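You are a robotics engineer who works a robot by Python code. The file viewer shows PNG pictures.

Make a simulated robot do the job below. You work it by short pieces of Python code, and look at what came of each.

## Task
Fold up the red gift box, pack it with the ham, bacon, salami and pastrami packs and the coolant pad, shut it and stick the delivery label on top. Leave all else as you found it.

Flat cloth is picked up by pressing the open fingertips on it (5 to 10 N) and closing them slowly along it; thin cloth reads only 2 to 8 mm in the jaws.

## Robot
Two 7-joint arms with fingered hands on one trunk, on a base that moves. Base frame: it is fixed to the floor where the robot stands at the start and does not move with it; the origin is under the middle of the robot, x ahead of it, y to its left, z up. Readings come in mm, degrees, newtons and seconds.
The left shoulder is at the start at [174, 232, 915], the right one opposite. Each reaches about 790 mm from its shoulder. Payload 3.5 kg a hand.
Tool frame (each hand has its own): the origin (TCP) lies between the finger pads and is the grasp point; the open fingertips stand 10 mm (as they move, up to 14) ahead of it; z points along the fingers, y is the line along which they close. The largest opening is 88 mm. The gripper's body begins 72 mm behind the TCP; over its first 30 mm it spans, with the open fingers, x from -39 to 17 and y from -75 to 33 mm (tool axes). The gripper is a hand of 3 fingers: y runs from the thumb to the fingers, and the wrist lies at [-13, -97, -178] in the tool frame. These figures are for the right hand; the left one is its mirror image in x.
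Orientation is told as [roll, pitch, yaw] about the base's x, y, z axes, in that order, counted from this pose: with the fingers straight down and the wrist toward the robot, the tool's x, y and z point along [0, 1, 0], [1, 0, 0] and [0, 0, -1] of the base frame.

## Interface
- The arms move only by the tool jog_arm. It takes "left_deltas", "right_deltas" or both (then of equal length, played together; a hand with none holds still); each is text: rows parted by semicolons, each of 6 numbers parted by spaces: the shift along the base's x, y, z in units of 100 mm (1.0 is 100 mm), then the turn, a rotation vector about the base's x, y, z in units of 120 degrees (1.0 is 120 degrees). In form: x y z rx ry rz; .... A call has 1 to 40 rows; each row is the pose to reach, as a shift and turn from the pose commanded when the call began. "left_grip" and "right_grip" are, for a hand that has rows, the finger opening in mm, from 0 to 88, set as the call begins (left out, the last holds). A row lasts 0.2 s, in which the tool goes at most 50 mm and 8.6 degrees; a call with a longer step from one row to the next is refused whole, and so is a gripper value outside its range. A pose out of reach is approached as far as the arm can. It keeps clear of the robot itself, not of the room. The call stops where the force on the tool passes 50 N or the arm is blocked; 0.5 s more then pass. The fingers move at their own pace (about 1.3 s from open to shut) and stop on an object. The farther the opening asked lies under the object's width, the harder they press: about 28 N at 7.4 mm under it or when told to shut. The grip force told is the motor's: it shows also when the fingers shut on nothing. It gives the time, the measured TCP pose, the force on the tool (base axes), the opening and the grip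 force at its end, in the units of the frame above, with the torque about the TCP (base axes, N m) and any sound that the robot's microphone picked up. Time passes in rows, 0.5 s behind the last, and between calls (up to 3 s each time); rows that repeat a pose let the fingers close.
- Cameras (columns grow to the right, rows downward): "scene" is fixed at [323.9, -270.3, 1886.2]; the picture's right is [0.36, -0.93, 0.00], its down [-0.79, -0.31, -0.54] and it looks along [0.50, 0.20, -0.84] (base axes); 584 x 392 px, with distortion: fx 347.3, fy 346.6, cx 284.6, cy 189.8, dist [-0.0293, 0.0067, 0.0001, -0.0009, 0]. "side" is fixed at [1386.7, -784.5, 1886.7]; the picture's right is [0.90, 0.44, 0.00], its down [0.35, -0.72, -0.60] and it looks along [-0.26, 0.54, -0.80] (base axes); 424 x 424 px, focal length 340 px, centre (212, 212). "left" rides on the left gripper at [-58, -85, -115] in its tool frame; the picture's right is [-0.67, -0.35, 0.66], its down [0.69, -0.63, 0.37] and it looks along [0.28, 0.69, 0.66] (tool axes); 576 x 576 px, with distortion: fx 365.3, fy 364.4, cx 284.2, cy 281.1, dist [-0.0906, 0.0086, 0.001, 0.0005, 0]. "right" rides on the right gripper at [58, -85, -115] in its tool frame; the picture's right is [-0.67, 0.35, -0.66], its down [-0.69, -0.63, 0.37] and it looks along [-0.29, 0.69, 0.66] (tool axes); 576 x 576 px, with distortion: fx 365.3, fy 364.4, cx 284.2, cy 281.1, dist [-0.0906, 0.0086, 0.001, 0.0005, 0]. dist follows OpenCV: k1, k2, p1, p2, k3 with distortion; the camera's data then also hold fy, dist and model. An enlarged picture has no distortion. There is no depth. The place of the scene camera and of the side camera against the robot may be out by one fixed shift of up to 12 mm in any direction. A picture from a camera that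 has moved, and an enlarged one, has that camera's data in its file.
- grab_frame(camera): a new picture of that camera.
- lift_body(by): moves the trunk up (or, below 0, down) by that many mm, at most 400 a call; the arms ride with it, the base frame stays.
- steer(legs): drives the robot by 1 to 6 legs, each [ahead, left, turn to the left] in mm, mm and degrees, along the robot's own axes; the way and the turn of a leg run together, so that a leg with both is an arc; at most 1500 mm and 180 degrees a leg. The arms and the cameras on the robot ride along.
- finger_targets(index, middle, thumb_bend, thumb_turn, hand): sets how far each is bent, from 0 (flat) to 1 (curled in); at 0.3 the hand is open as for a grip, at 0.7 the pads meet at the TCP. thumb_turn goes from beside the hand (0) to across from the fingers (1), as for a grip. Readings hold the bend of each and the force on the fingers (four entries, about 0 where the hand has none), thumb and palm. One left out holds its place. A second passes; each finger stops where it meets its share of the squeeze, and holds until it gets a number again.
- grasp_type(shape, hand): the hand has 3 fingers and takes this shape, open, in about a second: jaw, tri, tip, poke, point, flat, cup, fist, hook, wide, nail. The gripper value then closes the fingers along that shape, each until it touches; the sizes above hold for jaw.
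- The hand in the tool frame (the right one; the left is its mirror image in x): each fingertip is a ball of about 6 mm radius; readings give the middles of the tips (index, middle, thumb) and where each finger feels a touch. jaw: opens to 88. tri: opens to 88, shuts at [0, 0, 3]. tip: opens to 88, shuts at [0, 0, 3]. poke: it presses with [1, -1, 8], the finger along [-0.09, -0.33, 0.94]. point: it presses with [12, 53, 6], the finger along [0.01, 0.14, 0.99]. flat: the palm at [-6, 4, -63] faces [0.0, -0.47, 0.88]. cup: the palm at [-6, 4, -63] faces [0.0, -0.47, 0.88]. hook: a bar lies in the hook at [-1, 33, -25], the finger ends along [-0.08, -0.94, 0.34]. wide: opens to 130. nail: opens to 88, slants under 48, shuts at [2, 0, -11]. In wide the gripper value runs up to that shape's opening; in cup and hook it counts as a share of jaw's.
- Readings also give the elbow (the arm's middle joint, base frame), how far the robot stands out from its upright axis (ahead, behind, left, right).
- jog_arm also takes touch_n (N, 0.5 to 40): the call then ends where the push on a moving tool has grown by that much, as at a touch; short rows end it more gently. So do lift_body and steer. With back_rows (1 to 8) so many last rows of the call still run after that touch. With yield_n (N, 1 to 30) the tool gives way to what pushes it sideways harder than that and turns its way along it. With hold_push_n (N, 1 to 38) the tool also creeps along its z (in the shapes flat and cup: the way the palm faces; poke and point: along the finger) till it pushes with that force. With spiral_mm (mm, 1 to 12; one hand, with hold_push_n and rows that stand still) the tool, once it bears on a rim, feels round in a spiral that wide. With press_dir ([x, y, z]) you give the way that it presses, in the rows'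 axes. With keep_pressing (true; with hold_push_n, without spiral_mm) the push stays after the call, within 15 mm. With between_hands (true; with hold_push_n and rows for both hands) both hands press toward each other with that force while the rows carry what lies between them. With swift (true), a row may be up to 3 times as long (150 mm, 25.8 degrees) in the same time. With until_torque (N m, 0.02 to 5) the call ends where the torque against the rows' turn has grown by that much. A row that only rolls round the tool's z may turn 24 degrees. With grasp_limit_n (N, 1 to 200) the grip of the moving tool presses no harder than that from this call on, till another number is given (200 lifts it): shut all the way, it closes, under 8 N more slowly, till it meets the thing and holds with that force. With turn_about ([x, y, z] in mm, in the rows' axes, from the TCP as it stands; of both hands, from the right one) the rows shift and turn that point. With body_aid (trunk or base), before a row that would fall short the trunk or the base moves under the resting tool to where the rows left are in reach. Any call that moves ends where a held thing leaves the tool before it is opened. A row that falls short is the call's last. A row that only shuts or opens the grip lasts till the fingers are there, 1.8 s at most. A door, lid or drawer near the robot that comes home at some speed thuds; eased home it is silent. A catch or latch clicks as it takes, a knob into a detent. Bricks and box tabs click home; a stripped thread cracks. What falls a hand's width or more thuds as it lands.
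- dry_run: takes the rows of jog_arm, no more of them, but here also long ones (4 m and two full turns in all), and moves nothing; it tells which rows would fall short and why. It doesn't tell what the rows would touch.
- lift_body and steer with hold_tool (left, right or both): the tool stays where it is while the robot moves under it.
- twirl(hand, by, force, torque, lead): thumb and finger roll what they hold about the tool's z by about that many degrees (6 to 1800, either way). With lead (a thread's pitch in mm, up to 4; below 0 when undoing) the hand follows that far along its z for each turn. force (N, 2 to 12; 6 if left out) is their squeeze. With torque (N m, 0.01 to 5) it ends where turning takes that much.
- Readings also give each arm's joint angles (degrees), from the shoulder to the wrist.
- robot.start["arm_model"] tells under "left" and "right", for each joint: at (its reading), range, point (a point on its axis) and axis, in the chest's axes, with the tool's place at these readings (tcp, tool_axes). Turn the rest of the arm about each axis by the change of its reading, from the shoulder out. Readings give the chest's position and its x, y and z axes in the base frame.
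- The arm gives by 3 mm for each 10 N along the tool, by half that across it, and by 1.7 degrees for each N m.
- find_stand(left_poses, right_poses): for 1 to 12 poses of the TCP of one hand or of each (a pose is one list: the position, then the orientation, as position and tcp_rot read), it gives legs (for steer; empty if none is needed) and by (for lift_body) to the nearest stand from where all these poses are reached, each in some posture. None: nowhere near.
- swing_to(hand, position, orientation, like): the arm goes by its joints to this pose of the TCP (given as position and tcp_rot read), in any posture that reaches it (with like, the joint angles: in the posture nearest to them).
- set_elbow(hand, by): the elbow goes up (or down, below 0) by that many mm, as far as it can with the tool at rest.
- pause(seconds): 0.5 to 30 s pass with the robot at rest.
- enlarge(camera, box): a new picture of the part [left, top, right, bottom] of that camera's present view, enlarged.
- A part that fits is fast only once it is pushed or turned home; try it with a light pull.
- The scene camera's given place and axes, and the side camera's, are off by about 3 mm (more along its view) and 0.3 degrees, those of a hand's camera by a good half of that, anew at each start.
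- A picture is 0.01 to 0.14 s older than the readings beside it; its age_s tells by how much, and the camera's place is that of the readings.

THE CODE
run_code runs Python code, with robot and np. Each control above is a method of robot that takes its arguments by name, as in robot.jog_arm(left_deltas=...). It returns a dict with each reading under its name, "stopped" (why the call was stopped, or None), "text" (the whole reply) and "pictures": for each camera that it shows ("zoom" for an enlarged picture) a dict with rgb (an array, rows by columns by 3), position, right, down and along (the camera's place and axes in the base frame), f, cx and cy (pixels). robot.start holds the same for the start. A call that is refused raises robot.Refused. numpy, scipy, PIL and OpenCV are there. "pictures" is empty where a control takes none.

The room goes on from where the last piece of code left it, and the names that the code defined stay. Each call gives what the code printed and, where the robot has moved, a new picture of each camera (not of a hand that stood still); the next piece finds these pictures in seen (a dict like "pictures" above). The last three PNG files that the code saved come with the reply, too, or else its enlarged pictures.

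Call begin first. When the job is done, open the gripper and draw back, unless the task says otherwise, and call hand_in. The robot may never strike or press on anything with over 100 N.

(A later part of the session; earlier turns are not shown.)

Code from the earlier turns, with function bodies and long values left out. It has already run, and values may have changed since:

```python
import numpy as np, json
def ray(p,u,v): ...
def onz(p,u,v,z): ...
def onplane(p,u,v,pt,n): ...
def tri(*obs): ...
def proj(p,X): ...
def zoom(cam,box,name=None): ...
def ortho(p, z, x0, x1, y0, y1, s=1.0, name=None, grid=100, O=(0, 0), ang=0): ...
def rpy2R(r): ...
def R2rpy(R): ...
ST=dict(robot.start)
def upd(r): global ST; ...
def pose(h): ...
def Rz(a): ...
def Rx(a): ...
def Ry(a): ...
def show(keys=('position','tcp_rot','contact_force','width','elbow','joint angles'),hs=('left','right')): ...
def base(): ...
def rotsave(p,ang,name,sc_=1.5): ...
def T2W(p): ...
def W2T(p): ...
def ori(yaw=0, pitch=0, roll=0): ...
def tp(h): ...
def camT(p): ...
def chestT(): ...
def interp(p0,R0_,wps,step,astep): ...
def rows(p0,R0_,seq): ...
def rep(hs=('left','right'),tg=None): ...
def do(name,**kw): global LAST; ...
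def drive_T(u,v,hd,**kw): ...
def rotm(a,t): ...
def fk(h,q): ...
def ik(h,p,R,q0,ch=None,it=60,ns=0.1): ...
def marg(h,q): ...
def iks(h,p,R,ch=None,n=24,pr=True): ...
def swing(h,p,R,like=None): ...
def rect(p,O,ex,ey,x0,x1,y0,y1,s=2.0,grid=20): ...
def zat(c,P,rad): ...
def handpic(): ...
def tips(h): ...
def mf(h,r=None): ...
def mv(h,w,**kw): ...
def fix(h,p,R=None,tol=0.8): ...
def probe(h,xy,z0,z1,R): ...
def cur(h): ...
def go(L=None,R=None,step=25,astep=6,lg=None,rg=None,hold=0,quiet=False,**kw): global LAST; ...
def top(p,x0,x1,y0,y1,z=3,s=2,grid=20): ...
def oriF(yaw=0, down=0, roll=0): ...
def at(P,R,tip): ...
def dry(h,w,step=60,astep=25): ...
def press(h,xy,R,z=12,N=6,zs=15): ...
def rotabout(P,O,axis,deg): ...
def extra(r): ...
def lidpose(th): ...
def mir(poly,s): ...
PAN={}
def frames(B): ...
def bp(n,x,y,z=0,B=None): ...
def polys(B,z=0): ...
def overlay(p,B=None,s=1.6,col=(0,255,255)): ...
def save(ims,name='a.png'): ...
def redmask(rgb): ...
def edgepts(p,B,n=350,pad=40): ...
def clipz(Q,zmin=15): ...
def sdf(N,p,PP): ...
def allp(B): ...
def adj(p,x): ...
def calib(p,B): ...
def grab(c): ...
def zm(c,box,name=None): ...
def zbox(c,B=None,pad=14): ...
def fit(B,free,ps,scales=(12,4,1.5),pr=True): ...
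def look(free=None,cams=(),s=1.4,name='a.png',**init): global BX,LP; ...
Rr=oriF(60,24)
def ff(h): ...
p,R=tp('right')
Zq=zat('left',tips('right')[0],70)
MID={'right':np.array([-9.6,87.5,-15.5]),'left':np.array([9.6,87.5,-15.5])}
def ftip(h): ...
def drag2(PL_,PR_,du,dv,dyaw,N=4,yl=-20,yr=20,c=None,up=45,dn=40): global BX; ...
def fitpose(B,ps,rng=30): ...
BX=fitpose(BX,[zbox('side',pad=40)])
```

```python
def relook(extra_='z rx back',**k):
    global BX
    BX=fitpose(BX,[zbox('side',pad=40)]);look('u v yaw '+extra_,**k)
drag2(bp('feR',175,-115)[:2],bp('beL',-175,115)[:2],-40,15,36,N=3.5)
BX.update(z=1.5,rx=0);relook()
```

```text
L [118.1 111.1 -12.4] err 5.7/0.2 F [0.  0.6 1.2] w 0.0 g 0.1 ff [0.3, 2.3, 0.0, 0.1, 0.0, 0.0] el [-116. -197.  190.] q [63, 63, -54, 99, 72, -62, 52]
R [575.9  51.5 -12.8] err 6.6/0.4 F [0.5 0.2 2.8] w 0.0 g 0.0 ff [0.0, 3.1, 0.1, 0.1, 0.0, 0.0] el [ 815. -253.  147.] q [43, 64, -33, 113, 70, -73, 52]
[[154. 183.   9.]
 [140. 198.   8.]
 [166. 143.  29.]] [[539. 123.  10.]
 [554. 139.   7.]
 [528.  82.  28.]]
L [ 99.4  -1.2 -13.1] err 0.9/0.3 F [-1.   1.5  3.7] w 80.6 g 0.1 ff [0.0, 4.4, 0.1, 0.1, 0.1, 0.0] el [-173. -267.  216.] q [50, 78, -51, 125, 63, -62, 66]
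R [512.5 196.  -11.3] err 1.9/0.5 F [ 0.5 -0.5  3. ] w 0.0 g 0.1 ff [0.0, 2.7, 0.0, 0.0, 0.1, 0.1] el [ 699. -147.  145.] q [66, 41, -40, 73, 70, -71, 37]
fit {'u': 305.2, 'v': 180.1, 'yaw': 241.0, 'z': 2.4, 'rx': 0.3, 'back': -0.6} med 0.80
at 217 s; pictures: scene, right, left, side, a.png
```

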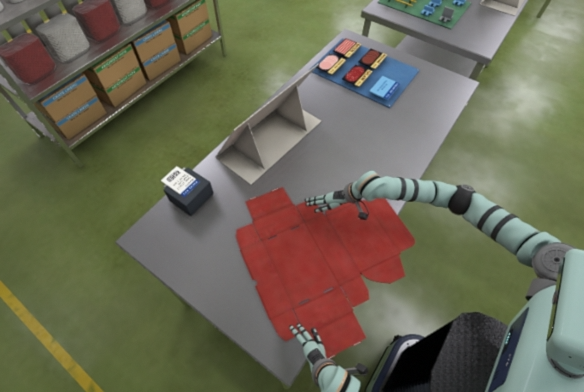

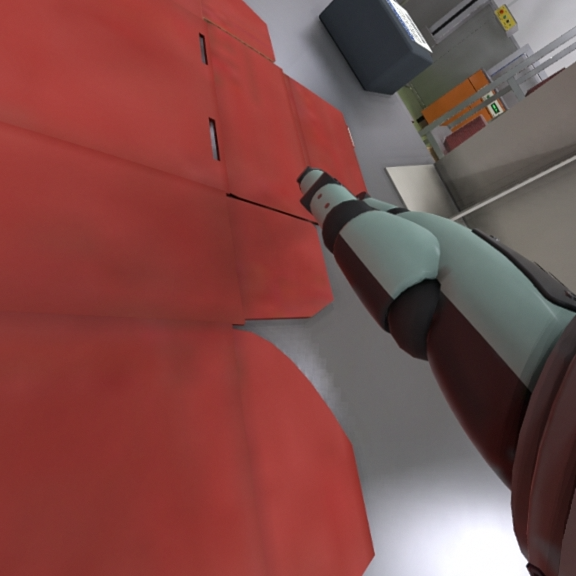

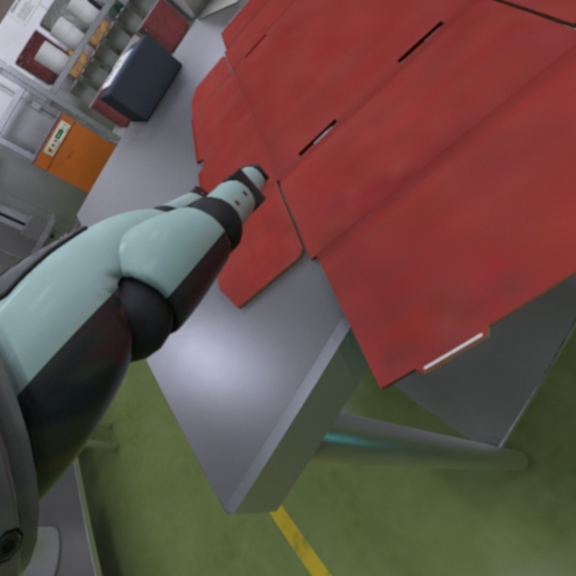

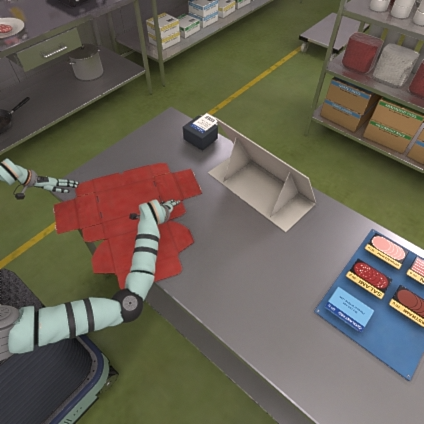

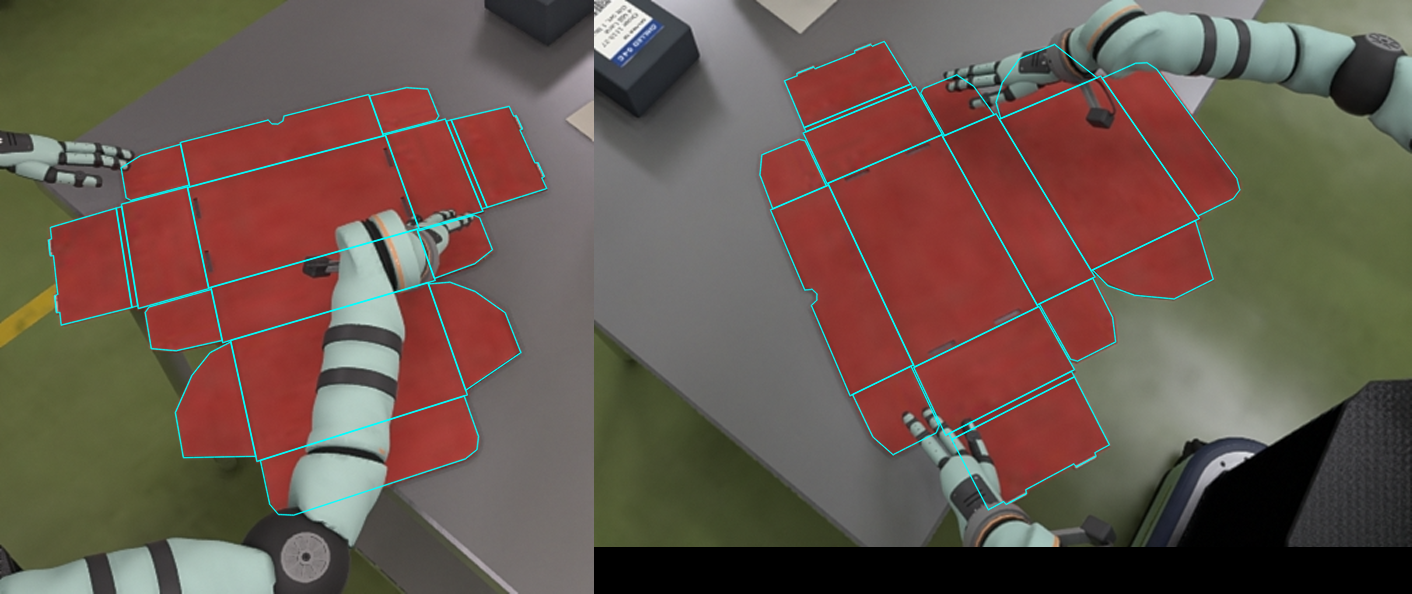

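```python
def chain(pts,r0,r1=None,ds=7):
    pts=np.array(pts,float);out=[];n=len(pts)-1;r1=r0 if r1 is None else r1
    for i,(a,b) in enumerate(zip(pts,pts[1:])):
        m=max(1,int(np.linalg.norm(b-a)/ds))
        for t in np.arange(m)/m: out.append([*(a+(b-a)*t),r0+(r1-r0)*(i+t)/n])
    out.append([*pts[-1],r1]);return out
def handsph(h,shape,w=0):
    D={'flange':chain([(-13,-57,-114),(-13,-97,-178)],34,44,15),'cam':chain([(60,-91,-121)],22)+chain([(10,-75,-135),(55,-92,-128)],10),
       'palm':chain([(-12,-40,-100),(-13,24,-73)],15,10)+chain([(3,-40,-100),(9,22,-73)],15,10)}
    if shape=='flat':
        I=[(9,24,-72),(9,79,-18)];M=[(-11,26,-71),(-9.6,87.5,-15.5)];T=[(15,-22,-85),(30,8,-65),(35,47,-40)]
    elif shape=='point':
        I=[(9,22,-72),(11,44,-40),(12,52,-18),(12,56,-2)];M=[(-11,22,-70),(-10,15,-28),(-9,-10,-28),(-8,-7,-43)];T=[(10,-20,-80),(25,-12,-52),(22,14,-32),(16,27,-23)]
    elif shape=='poke':
        I=[(9,25,-72),(6,20,-30),(3,9,-10),(2,3,3)];M=[(-11,25,-70),(-10,22,-28),(-8,-5,-24),(-7,-3,-36)];T=[(5,-26,-78),(10,-35,-48),(10,-12,-27),(8,3,-32)]
    else:
        t=w/88;L=lambda a,b:(np.array(a,float)*(1-t)+np.array(b,float)*t)
        I=L([(9,26,-71),(7,20,-30),(6,11,-10),(5,6,3)],[(9,24,-72),(7,43,-37),(6,48,-14),(5,49,2)]);M=I+[[-20,1,1],[-17,2,2],[-15,1,1],[-14,1,1]]
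        T=L([(5,-26,-78),(3,-25,-45),(1,-12,-15),(0,-7,3)],[(5,-25,-78),(3,-39,-48),(1,-48,-18),(0,-50,1)])
    D['index']=chain(I,8.5,6.3);D['middle']=chain(M,8.5,6.3);D['thumb']=chain(T[:2],13,10)+chain(T[1:],9,6.3)
    return {k:np.array(v)*([-1,1,1,1] if h=='left' else 1) for k,v in D.items()}
def pdist(P,n,F):
    R,t=F[n];Q=(P-t)@R;A=np.array(PAN[n][3],float);Bq=np.roll(A,-1,0);E=Bq-A;dx=Q[:,0:1]-A[:,0];dy=Q[:,1:2]-A[:,1]
    tt=np.clip((dx*E[:,0]+dy*E[:,1])/(E**2).sum(1),0,1);d=np.hypot(dx-tt*E[:,0],dy-tt*E[:,1]).min(1)
    ins=(((A[:,1]>Q[:,1:2])!=(Bq[:,1]>Q[:,1:2]))&(dx<E[:,0]*dy/(E[:,1]+1e-15))).sum(1)%2==1
    return np.hypot(np.where(ins,0,d),Q[:,2])-1.5
def boxd(P,lo,hi):
    q=np.maximum(np.array(lo)-P,P-np.array(hi));return np.linalg.norm(np.maximum(q,0),axis=1)+np.minimum(q.max(1),0)
OBS={'table':([0,0,-45],[1490,700,0]),'stand':([445,490,0],[870,680,270]),'disp':([150,570,0],[280,700,90])}
def spheres(h,pose_,shape,w=0,arm=True,q0=None):
    p,R=pose_;D={k:np.c_[p+v[:,:3]@R.T,v[:,3]] for k,v in handsph(h,shape,w).items()};q=None;e=0
    if arm:
        q,e,pts=ik(h,p,R,ST[h+'_joint angles'] if q0 is None else q0,it=25,ns=0.03);D['arm']=np.array(chain([pts[5],pts[3]],46,50,25))
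    return D,q,e
def clear(h,pose_,shape,B=None,w=0,lim=12,other=None,q0=None,tag=''):
    D,q,e=spheres(h,pose_,shape,w,q0=q0);F=frames(B or BX);out=[]
    for k,S in D.items():
        ds={n:(pdist(S[:,:3],n,F)-S[:,3]).min() for n in PAN};ds.update({n:(boxd(S[:,:3],*o)-S[:,3]).min() for n,o in OBS.items()})
        if other is not None:
            O=np.vstack(list(other.values()));ds['other']=(np.linalg.norm(S[:,None,:3]-O[None,:,:3],axis=2)-S[:,None,3]-O[None,:,3]).min()
        out+=['%s-%s %d'%(k,n,round(d)) for n,d in sorted(ds.items(),key=lambda x:x[1])[:2] if d<lim]
    print(tag,h[0],'ik %.0f m%d'%(e,marg(h,q).min()),'; '.join(out));return q
BX.update(z=1.5,rx=0,back=0,lid=0,tuck=0)
def backpose(th,yaw=25):
    Y=np.interp(th,[0,15,45],[270,250,190]);dn=np.interp(th,[0,20,40,70],[-12,3,17,25]);X=np.interp(th,[0,40],[90,70])
    return at(bp('lid',X,Y,-8,dict(BX,back=th,lid=0)),oriF(yaw,dn),MID['right'])
HL=at(bp('base',60,-45,7),oriF(-55,40),MID['left']);oth=spheres('left',HL,'flat')[0];q=None
for th in(-4,0,10,20,30,45,60,90,120,130):
    B=dict(BX,back=max(th,0));q=clear('right',backpose(th),'flat',B,other=oth,q0=q,tag=th)
clear('left',HL,'flat',B);print(backpose(0)[0],bp('lid',90,270))
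```

```text
-4 r ik 0 m30 
0 r ik 0 m27 index-lid 6; index-wR 6; middle-lid 0; middle-wR 6
10 r ik 0 m15 index-lid 4; index-wR 5; middle-lid 0; middle-wR 8
20 r ik 0 m7 index-lid 2; index-wR 4; middle-lid 0; middle-wR 10; thumb-wR 10
30 r ik 0 m3 index-lid 0; index-wR 4; middle-lid 0; thumb-wR 6
45 r ik 0 m5 index-lid -2; index-wR 6; middle-lid 0; thumb-wR 4
60 r ik 0 m6 index-lid -3; index-wR 9; middle-lid 0; thumb-wR 5
90 r ik 0 m15 index-lid -4; index-wR 12; middle-lid 0; thumb-wR 11
120 r ik 0 m26 index-lid -3; middle-lid 0
130 r ik 0 m30 index-lid -3; middle-lid 0
 l ik 0 m52 index-base 1; index-table 4; middle-base -1; middle-table 2
[505.83344758 -69.64114186 -85.95177298] [497.71445511 -29.51437111   1.5       ]
at 217 s; pictures: none, as the robot has not moved
```

```python
def pressF(h,P,R,N=7,up=35):
    P=np.array([P[0],P[1],0.]);mv(h,at(P+[0,0,up],R,MID[h]),step=35,quiet=True);mv(h,at(P+[0,0,10],R,MID[h]),step=10,quiet=True)
    mv(h,(None,None),hold=10,hold_push_n=N,keep_pressing=True,press_dir=[0,0,-1])
def backpose(th,yaw=25):
    Y=np.interp(th,[0,15,45],[270,250,190]);dn=np.interp(th,[0,20,40,70],[-12,3,17,25]);X=np.interp(th,[0,40],[90,70])
    return at(bp('lid',X,Y,-8,dict(BX,back=th,lid=0)),oriF(yaw,dn,-12),MID['right'])
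p0=backpose(-7)
w=[at([600,100,130],oriF(22,35),MID['right']),at([680,-80,90],oriF(25,15,-12),MID['right']),at([680,-100,-35],p0[1],MID['right']),at([600,-70,-35],p0[1],MID['right']),p0]
s=interp(*cur('right'),w,60,20);q=None
for x in s: q=clear('right',x,'flat',q0=q,lim=15)
dry('right',w+[backpose(t) for t in(0,20,45,70,100,120)],100)
```

```text
r ik 0 m53 
 r ik 0 m40 
 r ik 0 m30 
 r ik 0 m21 
 r ik 0 m14 
 r ik 0 m9 
 r ik 0 m6 
 r ik 0 m7 
 r ik 0 m14 
 r ik 0 m26 
 r ik 0 m24 
 r ik 0 m28 
 r ik 0 m23 
 r ik 0 m19 
 r ik 0 m16 
dry right 16 every row is in reach
at 217 s; pictures: scene, side
```

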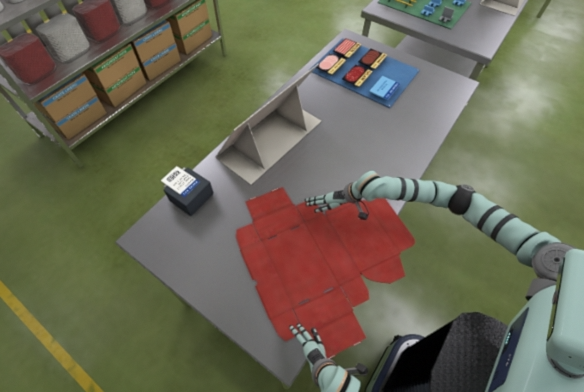

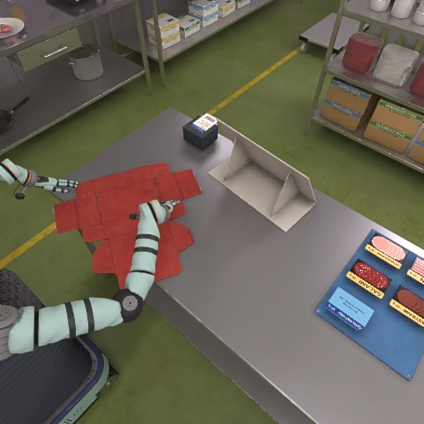

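```python
go(R=w,step=30)
pressF('left',bp('base',60,-45),oriF(-55,40),N=8)
for th in(0,10,20,30,45):
    go(R=[backpose(t) for t in np.linspace(th-8,th,3)],step=12,astep=4,hold=1,quiet=True);print(th,ff('right'),mf('right'),ff('left'))
look('u v yaw back lid',back=42,lid=5)
```

```text
R [ 518.3  -62.  -108.9] err 1.5/0.4 F [ 0.5 -0.8 -0.7] w 0.0 g 0.1 ff [0.0, 0.0, 0.1, 0.0, 0.0, 0.1] el [ 624. -526.  -21.] q [-14, 10, -6, 112, 120, -21, -115]
L [169.8  92.  -15.6] err 7.5/1.4 F [0.4 0.2 8.6] w 80.6 g 0.0 ff [0.4, 7.6, 0.0, 0.0, 0.0, 0.0] el [-102. -186.  179.] q [63, 58, -52, 92, 98, -58, 1]
0 [0.0, 0.1, 0.1, 0.0, 0.1, 0.0] [-0.58  0.26  0.6 ] [0.0, 9.1, 0.0, 0.0, 0.0, 0.1]
10 [0.0, 0.8, 0.0, 0.0, 0.0, 0.0] [ 0.35 -1.36 -0.8 ] [0.1, 8.6, 0.0, 0.1, 0.0, 0.0]
20 [0.1, 1.0, 0.0, 0.1, 0.0, 0.0] [ 1.43 -0.35 -0.8 ] [0.1, 7.9, 0.1, 0.0, 0.0, 0.0]
30 [0.0, 2.0, 0.0, 0.0, 0.0, 0.0] [ 1.46 -0.04 -1.  ] [0.0, 9.0, 0.0, 0.1, 0.1, 0.0]
45 [0.3, 2.7, 0.1, 0.0, 0.0, 0.1] [ 2.68 -1.58 -1.6 ] [0.1, 9.8, 0.1, 0.0, 0.1, 0.1]
fit {'u': 306.8, 'v': 180.9, 'yaw': 241.5, 'back': 35.3, 'lid': 5.5} med 2.81
at 238 s; pictures: scene, right, left, side, a.png
```

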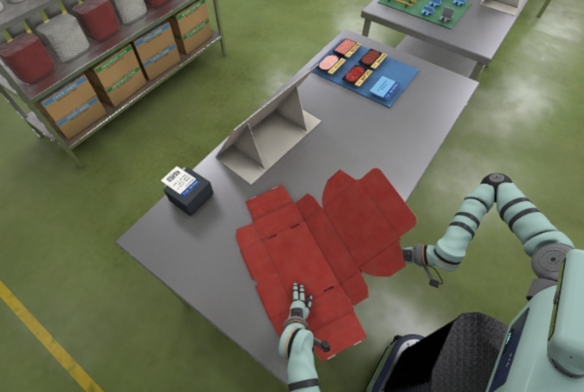

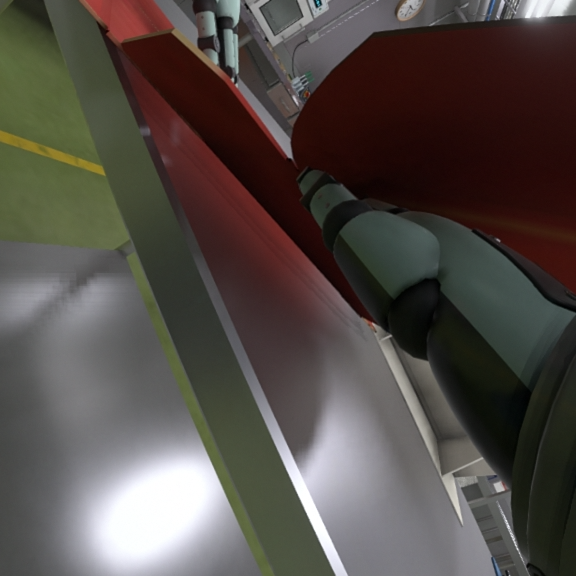

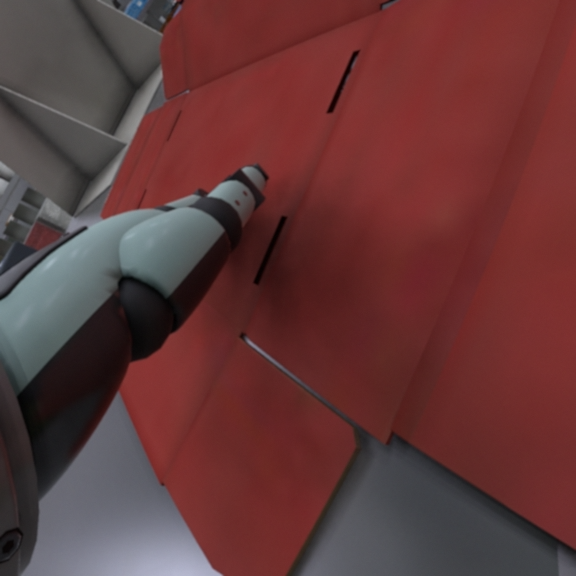

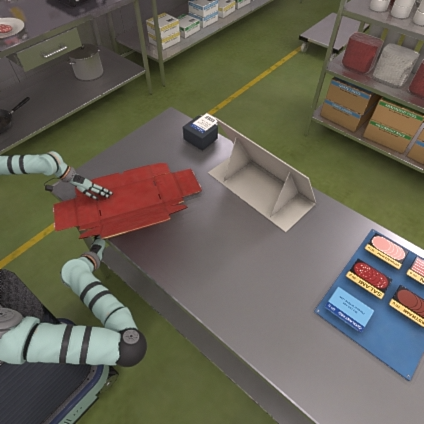

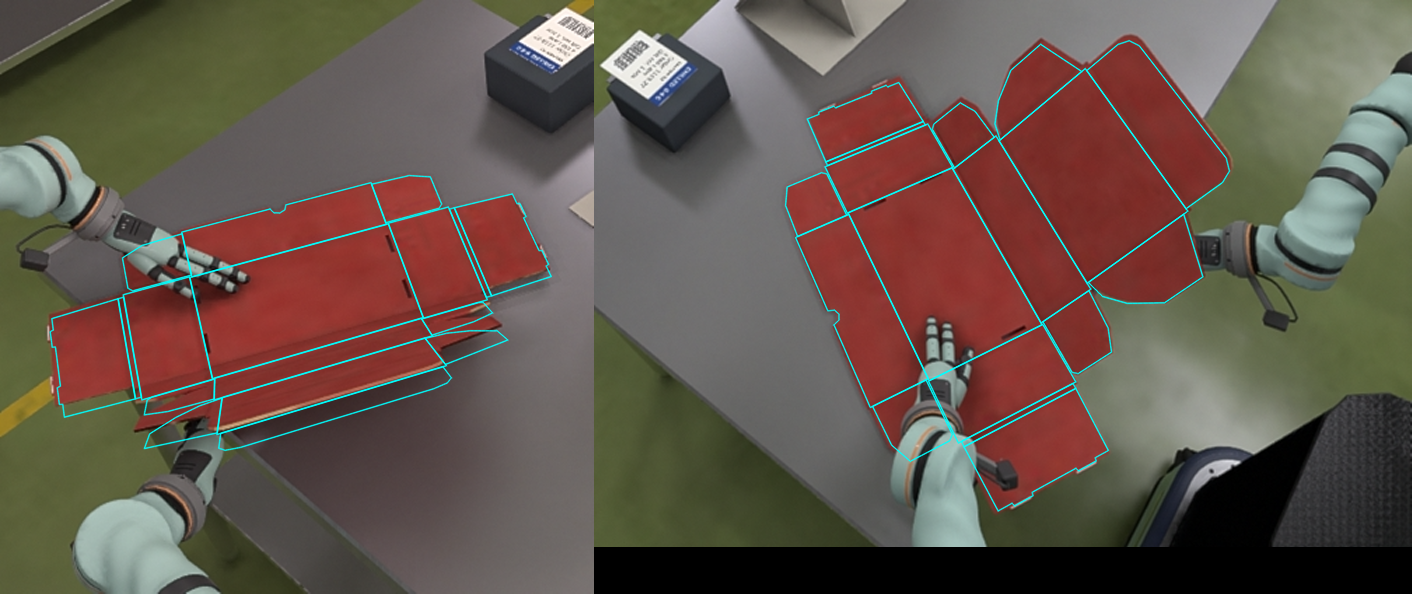

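```python
for th in(35,25,18,12,6):
    go(R=[backpose(t) for t in np.linspace(th+5,th,2)],step=12,astep=4,hold=1,quiet=True);print(th,ff('right'),ff('left'))
    if max(ff('right'))<0.15:break
look('u v yaw back lid',back=12,lid=0)
```

```text
35 [0.1, 1.8, 0.0, 0.0, 0.0, 0.1] [0.0, 7.6, 0.0, 0.0, 0.1, 0.0]
25 [0.0, 1.3, 0.0, 0.0, 0.0, 0.1] [0.0, 6.7, 0.0, 0.1, 0.0, 0.0]
18 [0.0, 0.5, 0.0, 0.0, 0.1, 0.0] [0.0, 8.0, 0.1, 0.1, 0.1, 0.1]
12 [0.0, 0.2, 0.1, 0.1, 0.0, 0.0] [0.0, 7.6, 0.0, 0.1, 0.0, 0.0]
6 [0.0, 0.0, 0.0, 0.1, 0.0, 0.0] [0.1, 8.3, 0.1, 0.0, 0.0, 0.0]
fit {'u': 304.8, 'v': 180.0, 'yaw': 240.9, 'back': 7.7, 'lid': 0.7} med 1.01
at 245 s; pictures: scene, right, left, side, a.png
```

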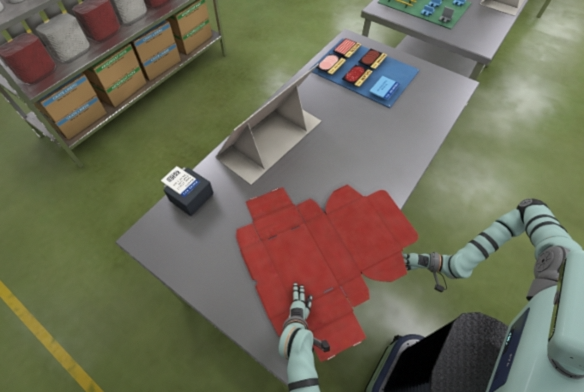

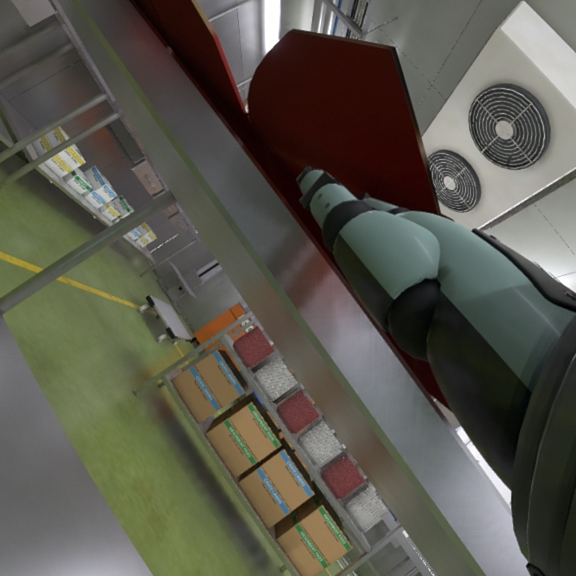

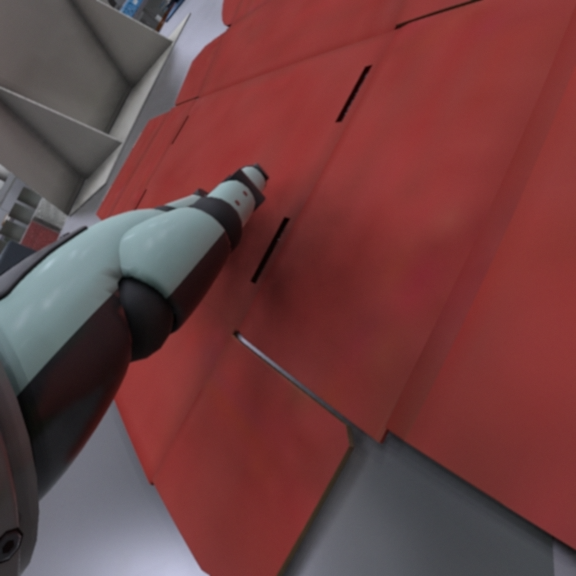

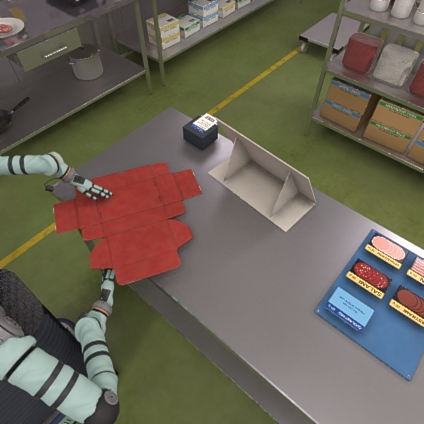

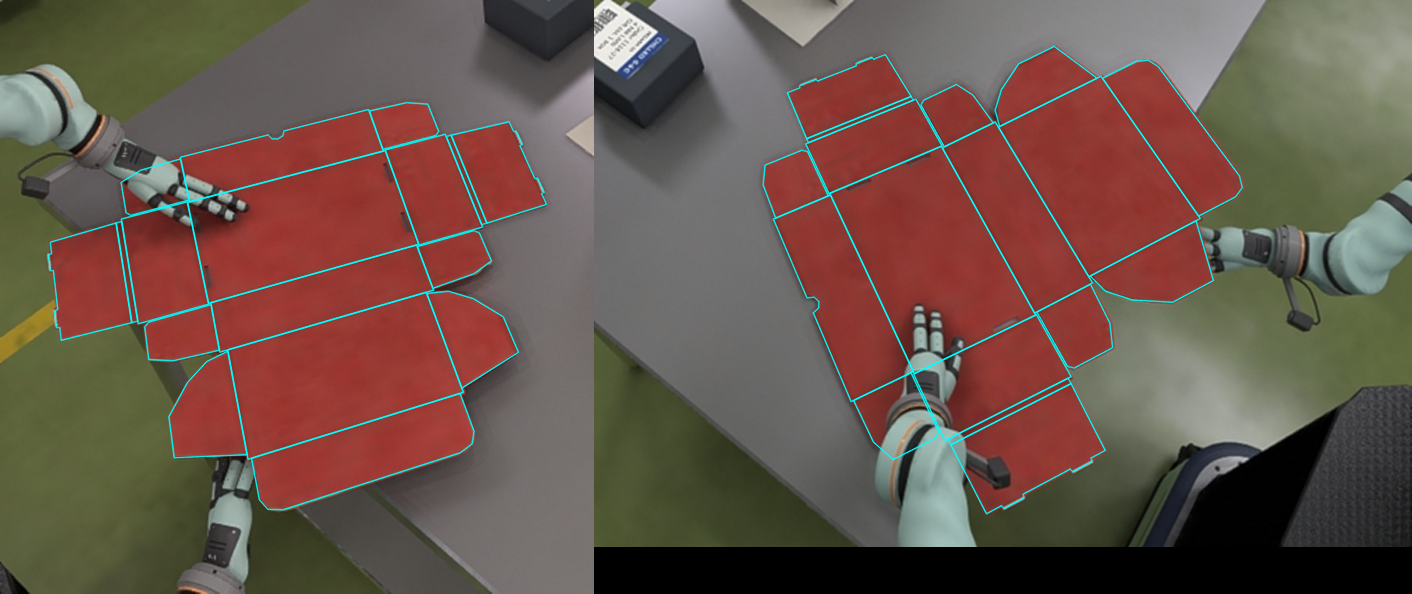

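```python
RLh=oriF(-62,33);HL=at(bp('base',55,20,7),RLh,MID['left'])
for th in(100,120,135): clear('left',HL,'flat',dict(BX,back=th,lid=8),lim=20,tag=th)
go(L=(tp('left')[0]+[0,0,25],None),quiet=True)
pressF('left',bp('base',55,20),RLh,N=9)
BX.update(back=0,lid=0)
for a,b in((10,45),(45,70),(70,90),(90,105)):
    go(R=[backpose(t) for t in np.arange(a+5,b+1,5)],step=14,astep=5,hold=1,quiet=True);print(b,ff('right'),mf('right'),ff('left'))
B0=dict(BX);look('u v yaw back lid',back=98,lid=8)
```

```text
100 l ik 0 m50 index-base 0; index-table 3; middle-base -1; middle-table 2; thumb-base 18; thumb-outR 18
120 l ik 0 m50 index-base 0; index-table 3; middle-base -1; middle-table 2; thumb-base 18; thumb-outR 18
135 l ik 0 m50 flange-wR -10; palm-wR 6; palm-lid 12; index-base 0; index-table 3; middle-base -1; middle-table 2; thumb-back 6; thumb-beR 7; arm-wR 3
L [228.1  71.7 -27.1] err 8.0/1.1 F [ 1.  -0.3  9.5] w 80.5 g 0.0 ff [2.7, 7.0, 0.1, 0.0, 0.0, 0.0] el [ -87. -185.  147.] q [60, 53, -51, 95, 96, -52, -5]
45 [0.0, 3.0, 0.0, 0.0, 0.0, 0.0] [ 1.26  0.32 -2.4 ] [1.2, 9.6, 0.1, 0.0, 0.0, 0.1]
70 [0.0, 2.3, 0.0, 0.1, 0.0, 0.1] [ 1.2  -1.04 -0.7 ] [0.0, 9.1, 0.0, 0.0, 0.1, 0.0]
90 [0.2, 2.3, 0.1, 0.0, 0.1, 0.0] [ 1.52 -2.29 -1.7 ] [0.0, 8.9, 0.0, 0.0, 0.0, 0.0]
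105 [0.0, 2.6, 0.0, 0.0, 0.1, 0.1] [ 1.76 -1.61 -2.  ] [0.0, 8.9, 0.1, 0.0, 0.0, 0.0]
fit {'u': 301.1, 'v': 180.1, 'yaw': 239.6, 'back': 60.6, 'lid': 7.9} med 1.09
at 257 s; pictures: scene, right, left, side, a.png
```

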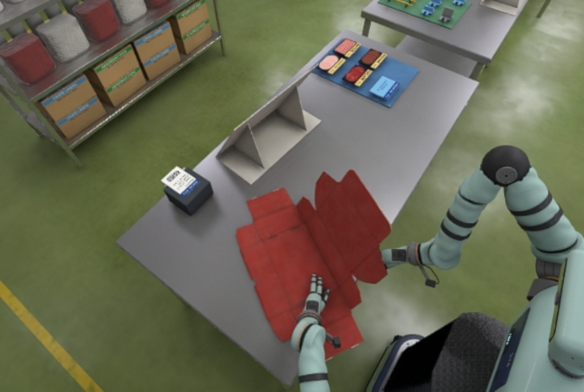

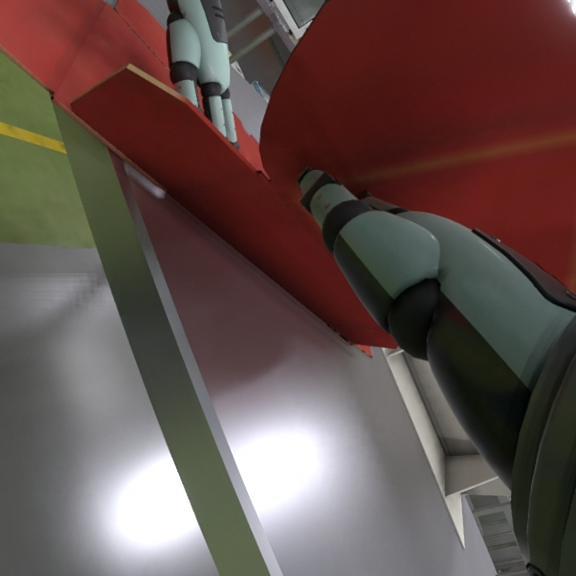

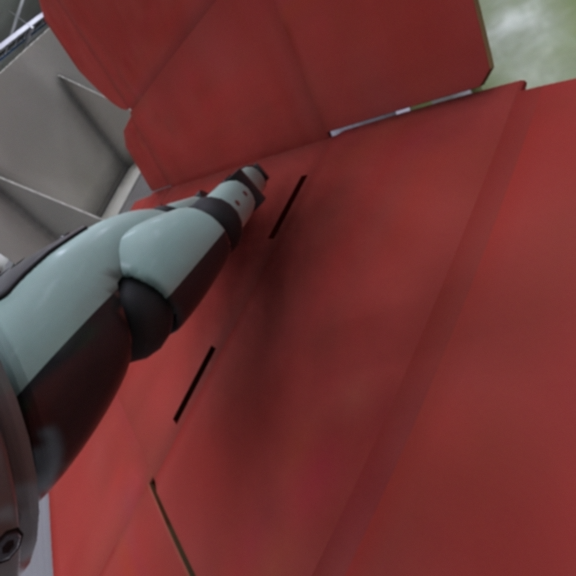

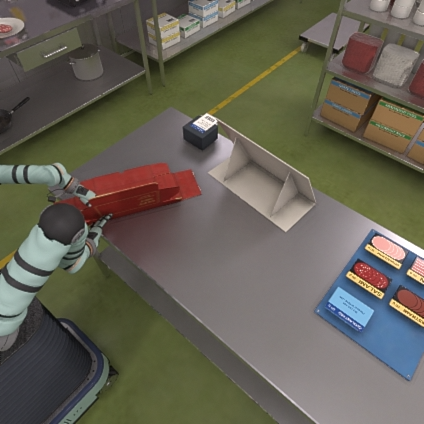

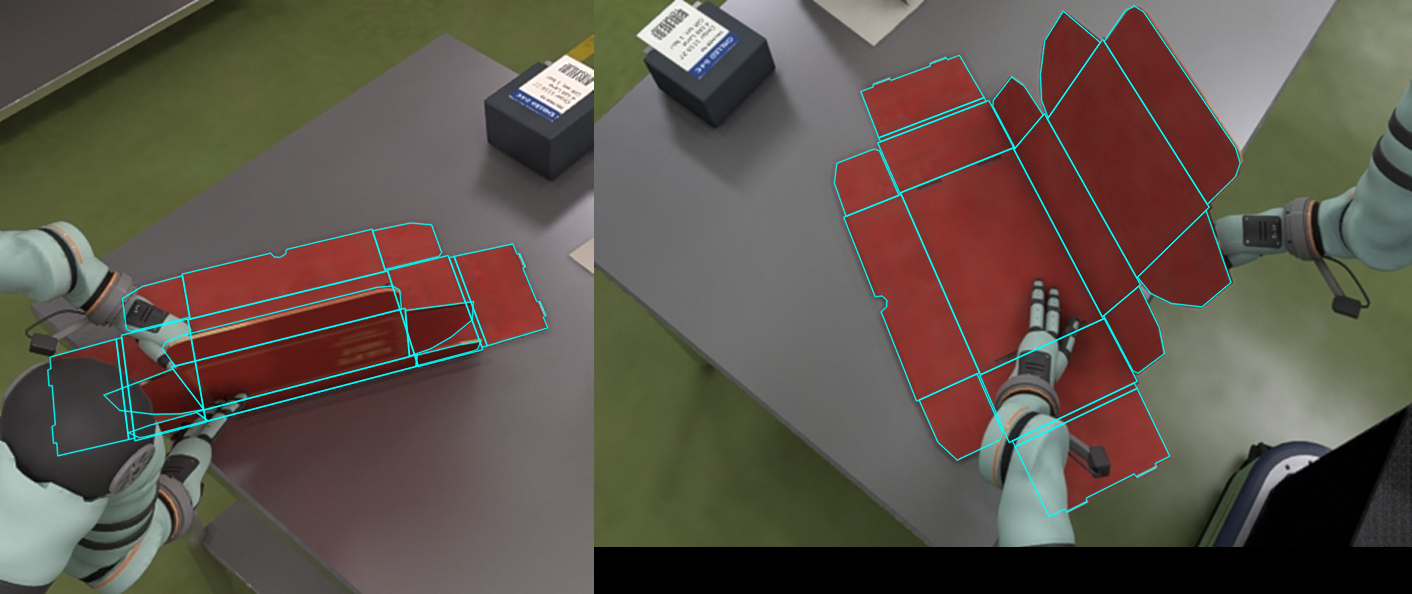

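```python
rep();print(LAST['text'][-700:]);print(backpose(105)[0],backpose(60)[0],tips('right').round(),ST['right_bend'],chestT()[0])
iks('right',*tp('right'));print();iks('right',*backpose(120))
```

```text
L [226.5  72.8 -24.5]  F [-2.4 -0.5  9.3] w 0.0 g 0.1 ff [0.0, 8.9, 0.1, 0.0, 0.0, 0.0] el [ -86. -186.  151.] q [60, 53, -51, 96, 95, -52, -5]
R [424.5 -14.4  52.9]  F [ 1.8 -1.6 -2. ] w 80.8 g 0.1 ff [0.0, 2.6, 0.0, 0.0, 0.1, 0.1] el [ 598. -148.  460.] q [140, 39, -146, 137, 164, 68, -58]
   ! None ['right hand out of reach, approached as far as the arm can: row 1 (row 1: joint 3, 5 at its end (1 is at the shoulder); short by 10.0 mm and 1.0 degrees)']
ingertips: [[10.2, 81.4, -20.4], [-10.4, 88.6, -16.5], [34.0, 46.4, -39.8]]
right_touch: [-, [-7.2, 96.0, -16.7], -]
right_joint angles: [140.0, 38.6, -146.4, 136.8, 163.5, 67.6, -58.2]
right_elbow: [922.1, -552.5, 1280.0]
right hand out of reach, approached as far as the arm can: row 1 (row 1: joint 3, 5 at its end (1 is at the shoulder); short by 10.0 mm and 1.0 degrees)
right joints allow a turn about the tool's z of: [0.0, -310.0]
trunk travel left (down, up): [-164.0, 291.0]
robot x, y, heading: [582.1, -818.0, 75.6]
stands out: [621.0, 261.0, 497.0, 325.0]
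chest position: [593.5, -781.3, 1084.2]
chest axes: [[0.2402, 0.945, -0.2222], [-0.9692, 0.2462, -0.0005], [0.0543, 0.2155, 0.975]]
[354.00236515  20.18284227  70.85294243] [425.13988254 -20.273163    50.02387856] [[373.  38.  96.]
 [387.  55.  98.]
 [371.  -9.  98.]] [0.0, 0.0, 0.71, 0.0] [ 336.43454308 -451.82711099  263.9       ]
   right [34, 25, -24, 135, 46, -104, 47] marg 9 elbow [ 672. -268.    5.] wrist [ 487. -150.  191.]
   right [75, 62, -73, 137, 42, -82, 93] marg 7 elbow [ 772. -171.  225.] wrist [ 487. -150.  191.]

   right [50, 14, -33, 116, 42, -107, 54] marg 28 elbow [ 595. -199.   34.] wrist [389. -96. 206.]
   right [89, 44, -78, 117, 52, -84, 95] marg 26 elbow [ 673. -110.  242.] wrist [389. -96. 206.]
at 257 s; pictures: none, as the robot has not moved
```

```python
_go=go
def go(*a,**k):
    r=_go(*a,**k)
    if k.get('quiet') and not r['stopped'] and extra(r): print('   !!',extra(r))
    return r
for th in(52,45,40,35,30):
    go(R=backpose(th),step=14,astep=5,hold=1,quiet=True);print(th,ff('right'))
    if max(ff('right'))<0.15:break
look('u v yaw back lid',back=40,lid=0);rep()
```

```text
52 [0.0, 1.5, 0.0, 0.1, 0.1, 0.0]
45 [0.1, 1.5, 0.0, 0.0, 0.0, 0.1]
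40 [0.0, 0.8, 0.0, 0.1, 0.0, 0.1]
35 [0.0, 0.5, 0.0, 0.0, 0.0, 0.0]
30 [0.1, 0.2, 0.0, 0.1, 0.0, 0.0]
fit {'u': 301.2, 'v': 180.3, 'yaw': 239.6, 'back': 29.4, 'lid': 0.7} med 0.94
L [227.3  71.1 -23.5]  F [-3.3 -0.   8.7] w 0.0 g 0.1 ff [0.0, 9.2, 0.0, 0.1, 0.0, 0.1] el [ -87. -189.  150.] q [60, 53, -51, 95, 95, -52, -5]
R [472.9 -47.9   7.6]  F [-0.1 -0.9  0. ] w 80.8 g 0.1 ff [0.1, 0.2, 0.0, 0.1, 0.0, 0.0] el [ 677. -121.  351.] q [115, 48, -147, 142, 126, 102, -81]
at 262 s; pictures: scene, right, side, a.png
```

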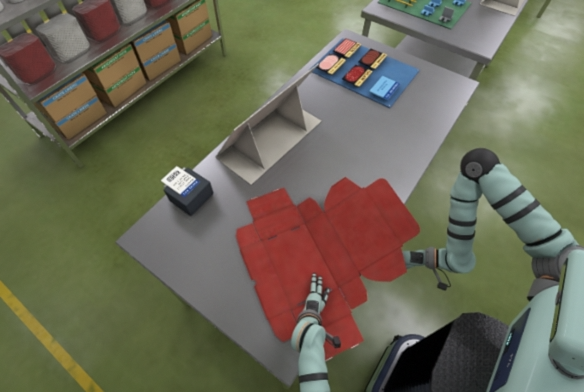

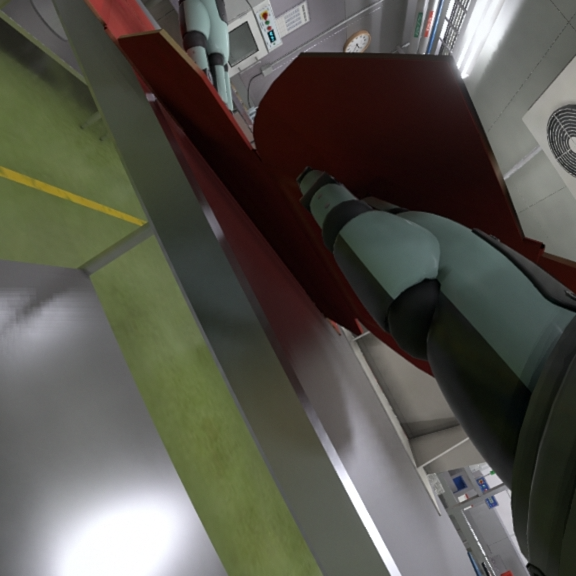

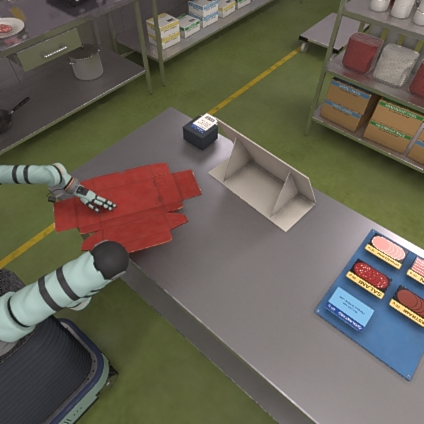

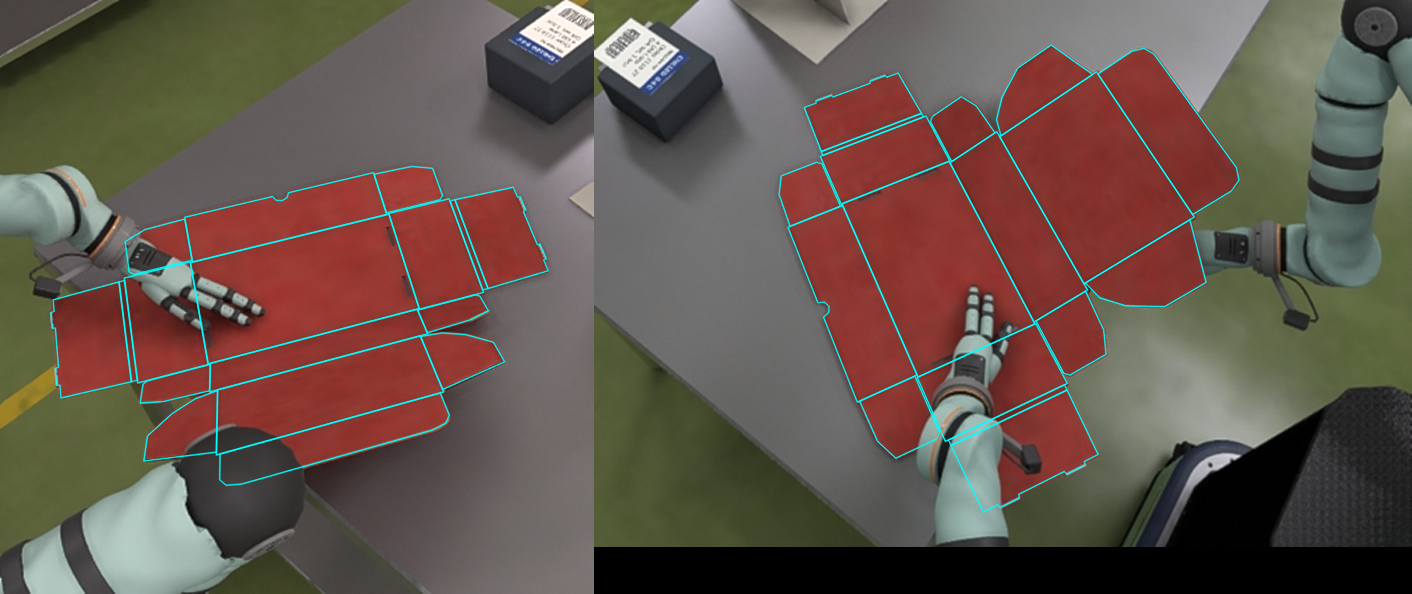

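```python
R_=tp('right')[1]
w=[at([560,-30,50],R_,MID['right']),at([680,-60,60],R_,MID['right']),at([740,20,200],oriF(25,30,0),MID['right'])]
q=None
for x in interp(*cur('right'),w,60,20): q=clear('right',x,'flat',q0=q,lim=15)
if dry('right',w): go(R=w,step=25)
tg=at([700,120,230],oriF(35,30,0),MID['right']);s=iks('right',*tg)
```

```text
r ik 0 m1 
 r ik 0 m1 
 r ik 0 m2 
 r ik 0 m4 
 r ik 0 m7 
 r ik 0 m11 
 r ik 0 m10 
 r ik 0 m12 
 r ik 0 m10 
 r ik 0 m2 
dry right 10 every row is in reach
R [767.7 -59.4 167.3] err 1.5/0.3 F [ 0.2  0.  -0.8] w 80.8 g 0.1 ff [0.0, 0.1, 0.1, 0.0, 0.0, 0.0] el [ 764. -396.  495.] q [21, 146, -45, 117, 26, 33, 72]
   right [38, 71, 12, 94, 120, -97, 11] marg 44 elbow [ 848. -287.  189.] wrist [825. -52. 353.]
   right [40, 97, -15, 94, -80, 64, 138] marg 34 elbow [ 867. -332.  301.] wrist [824. -52. 353.]
   right [70, 105, -54, 96, 143, -55, -17] marg 20 elbow [ 860. -337.  343.] wrist [825. -52. 353.]
   right [-12, 145, -9, 90, -139, -46, -75] marg 1 elbow [ 756. -305.  471.] wrist [825. -52. 353.]
at 267 s; pictures: scene, right, side
```

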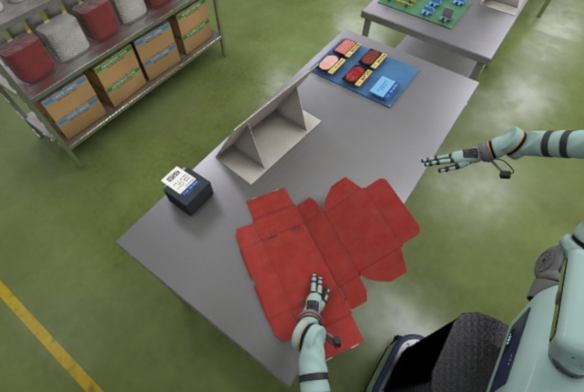

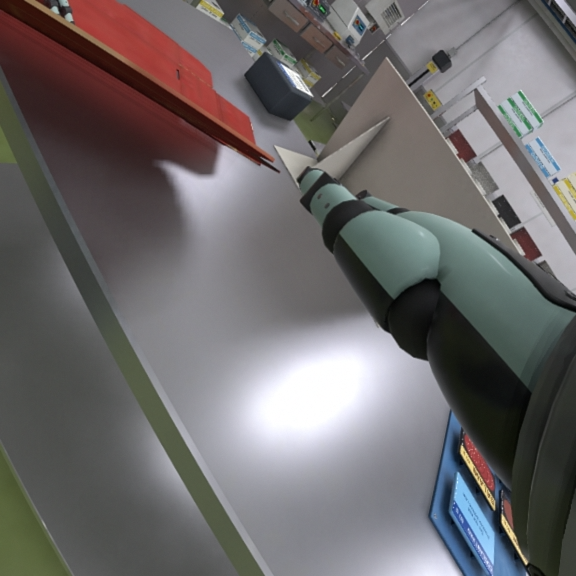

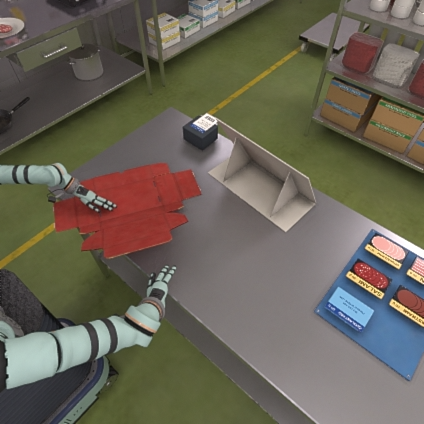

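```python
tg=at([780,60,330],oriF(25,35,0),MID['right']);s=iks('right',*tg)
swing('right',*tg,like=[50,80,-10,95,115,-95,20])
look('u v yaw back lid')
```

```text
right [141, 28, 106, 92, 47, 127, 27] marg 29 elbow [ 583. -162.  472.] wrist [ 868. -121.  471.]
   right [41, 125, -24, 89, -55, 69, 129] marg 21 elbow [ 831. -401.  420.] wrist [ 868. -121.  471.]
   right [97, 115, -67, 92, 148, -81, 1] marg 16 elbow [ 857. -390.  370.] wrist [ 868. -121.  471.]
R [809.5 -20.1 305.5] err 2.6/0.3 F [-0.1  0.1  0.6] w 80.8 g 0.1 ff [0.1, 0.0, 0.0, 0.0, 0.0, 0.0] el [ 873. -361.  308.] q [18, 98, 30, 88, 140, -99, 16]
fit {'u': 301.2, 'v': 180.3, 'yaw': 239.6, 'back': 29.2, 'lid': 1.1} med 0.94
at 270 s; pictures: scene, right, side, a.png
```

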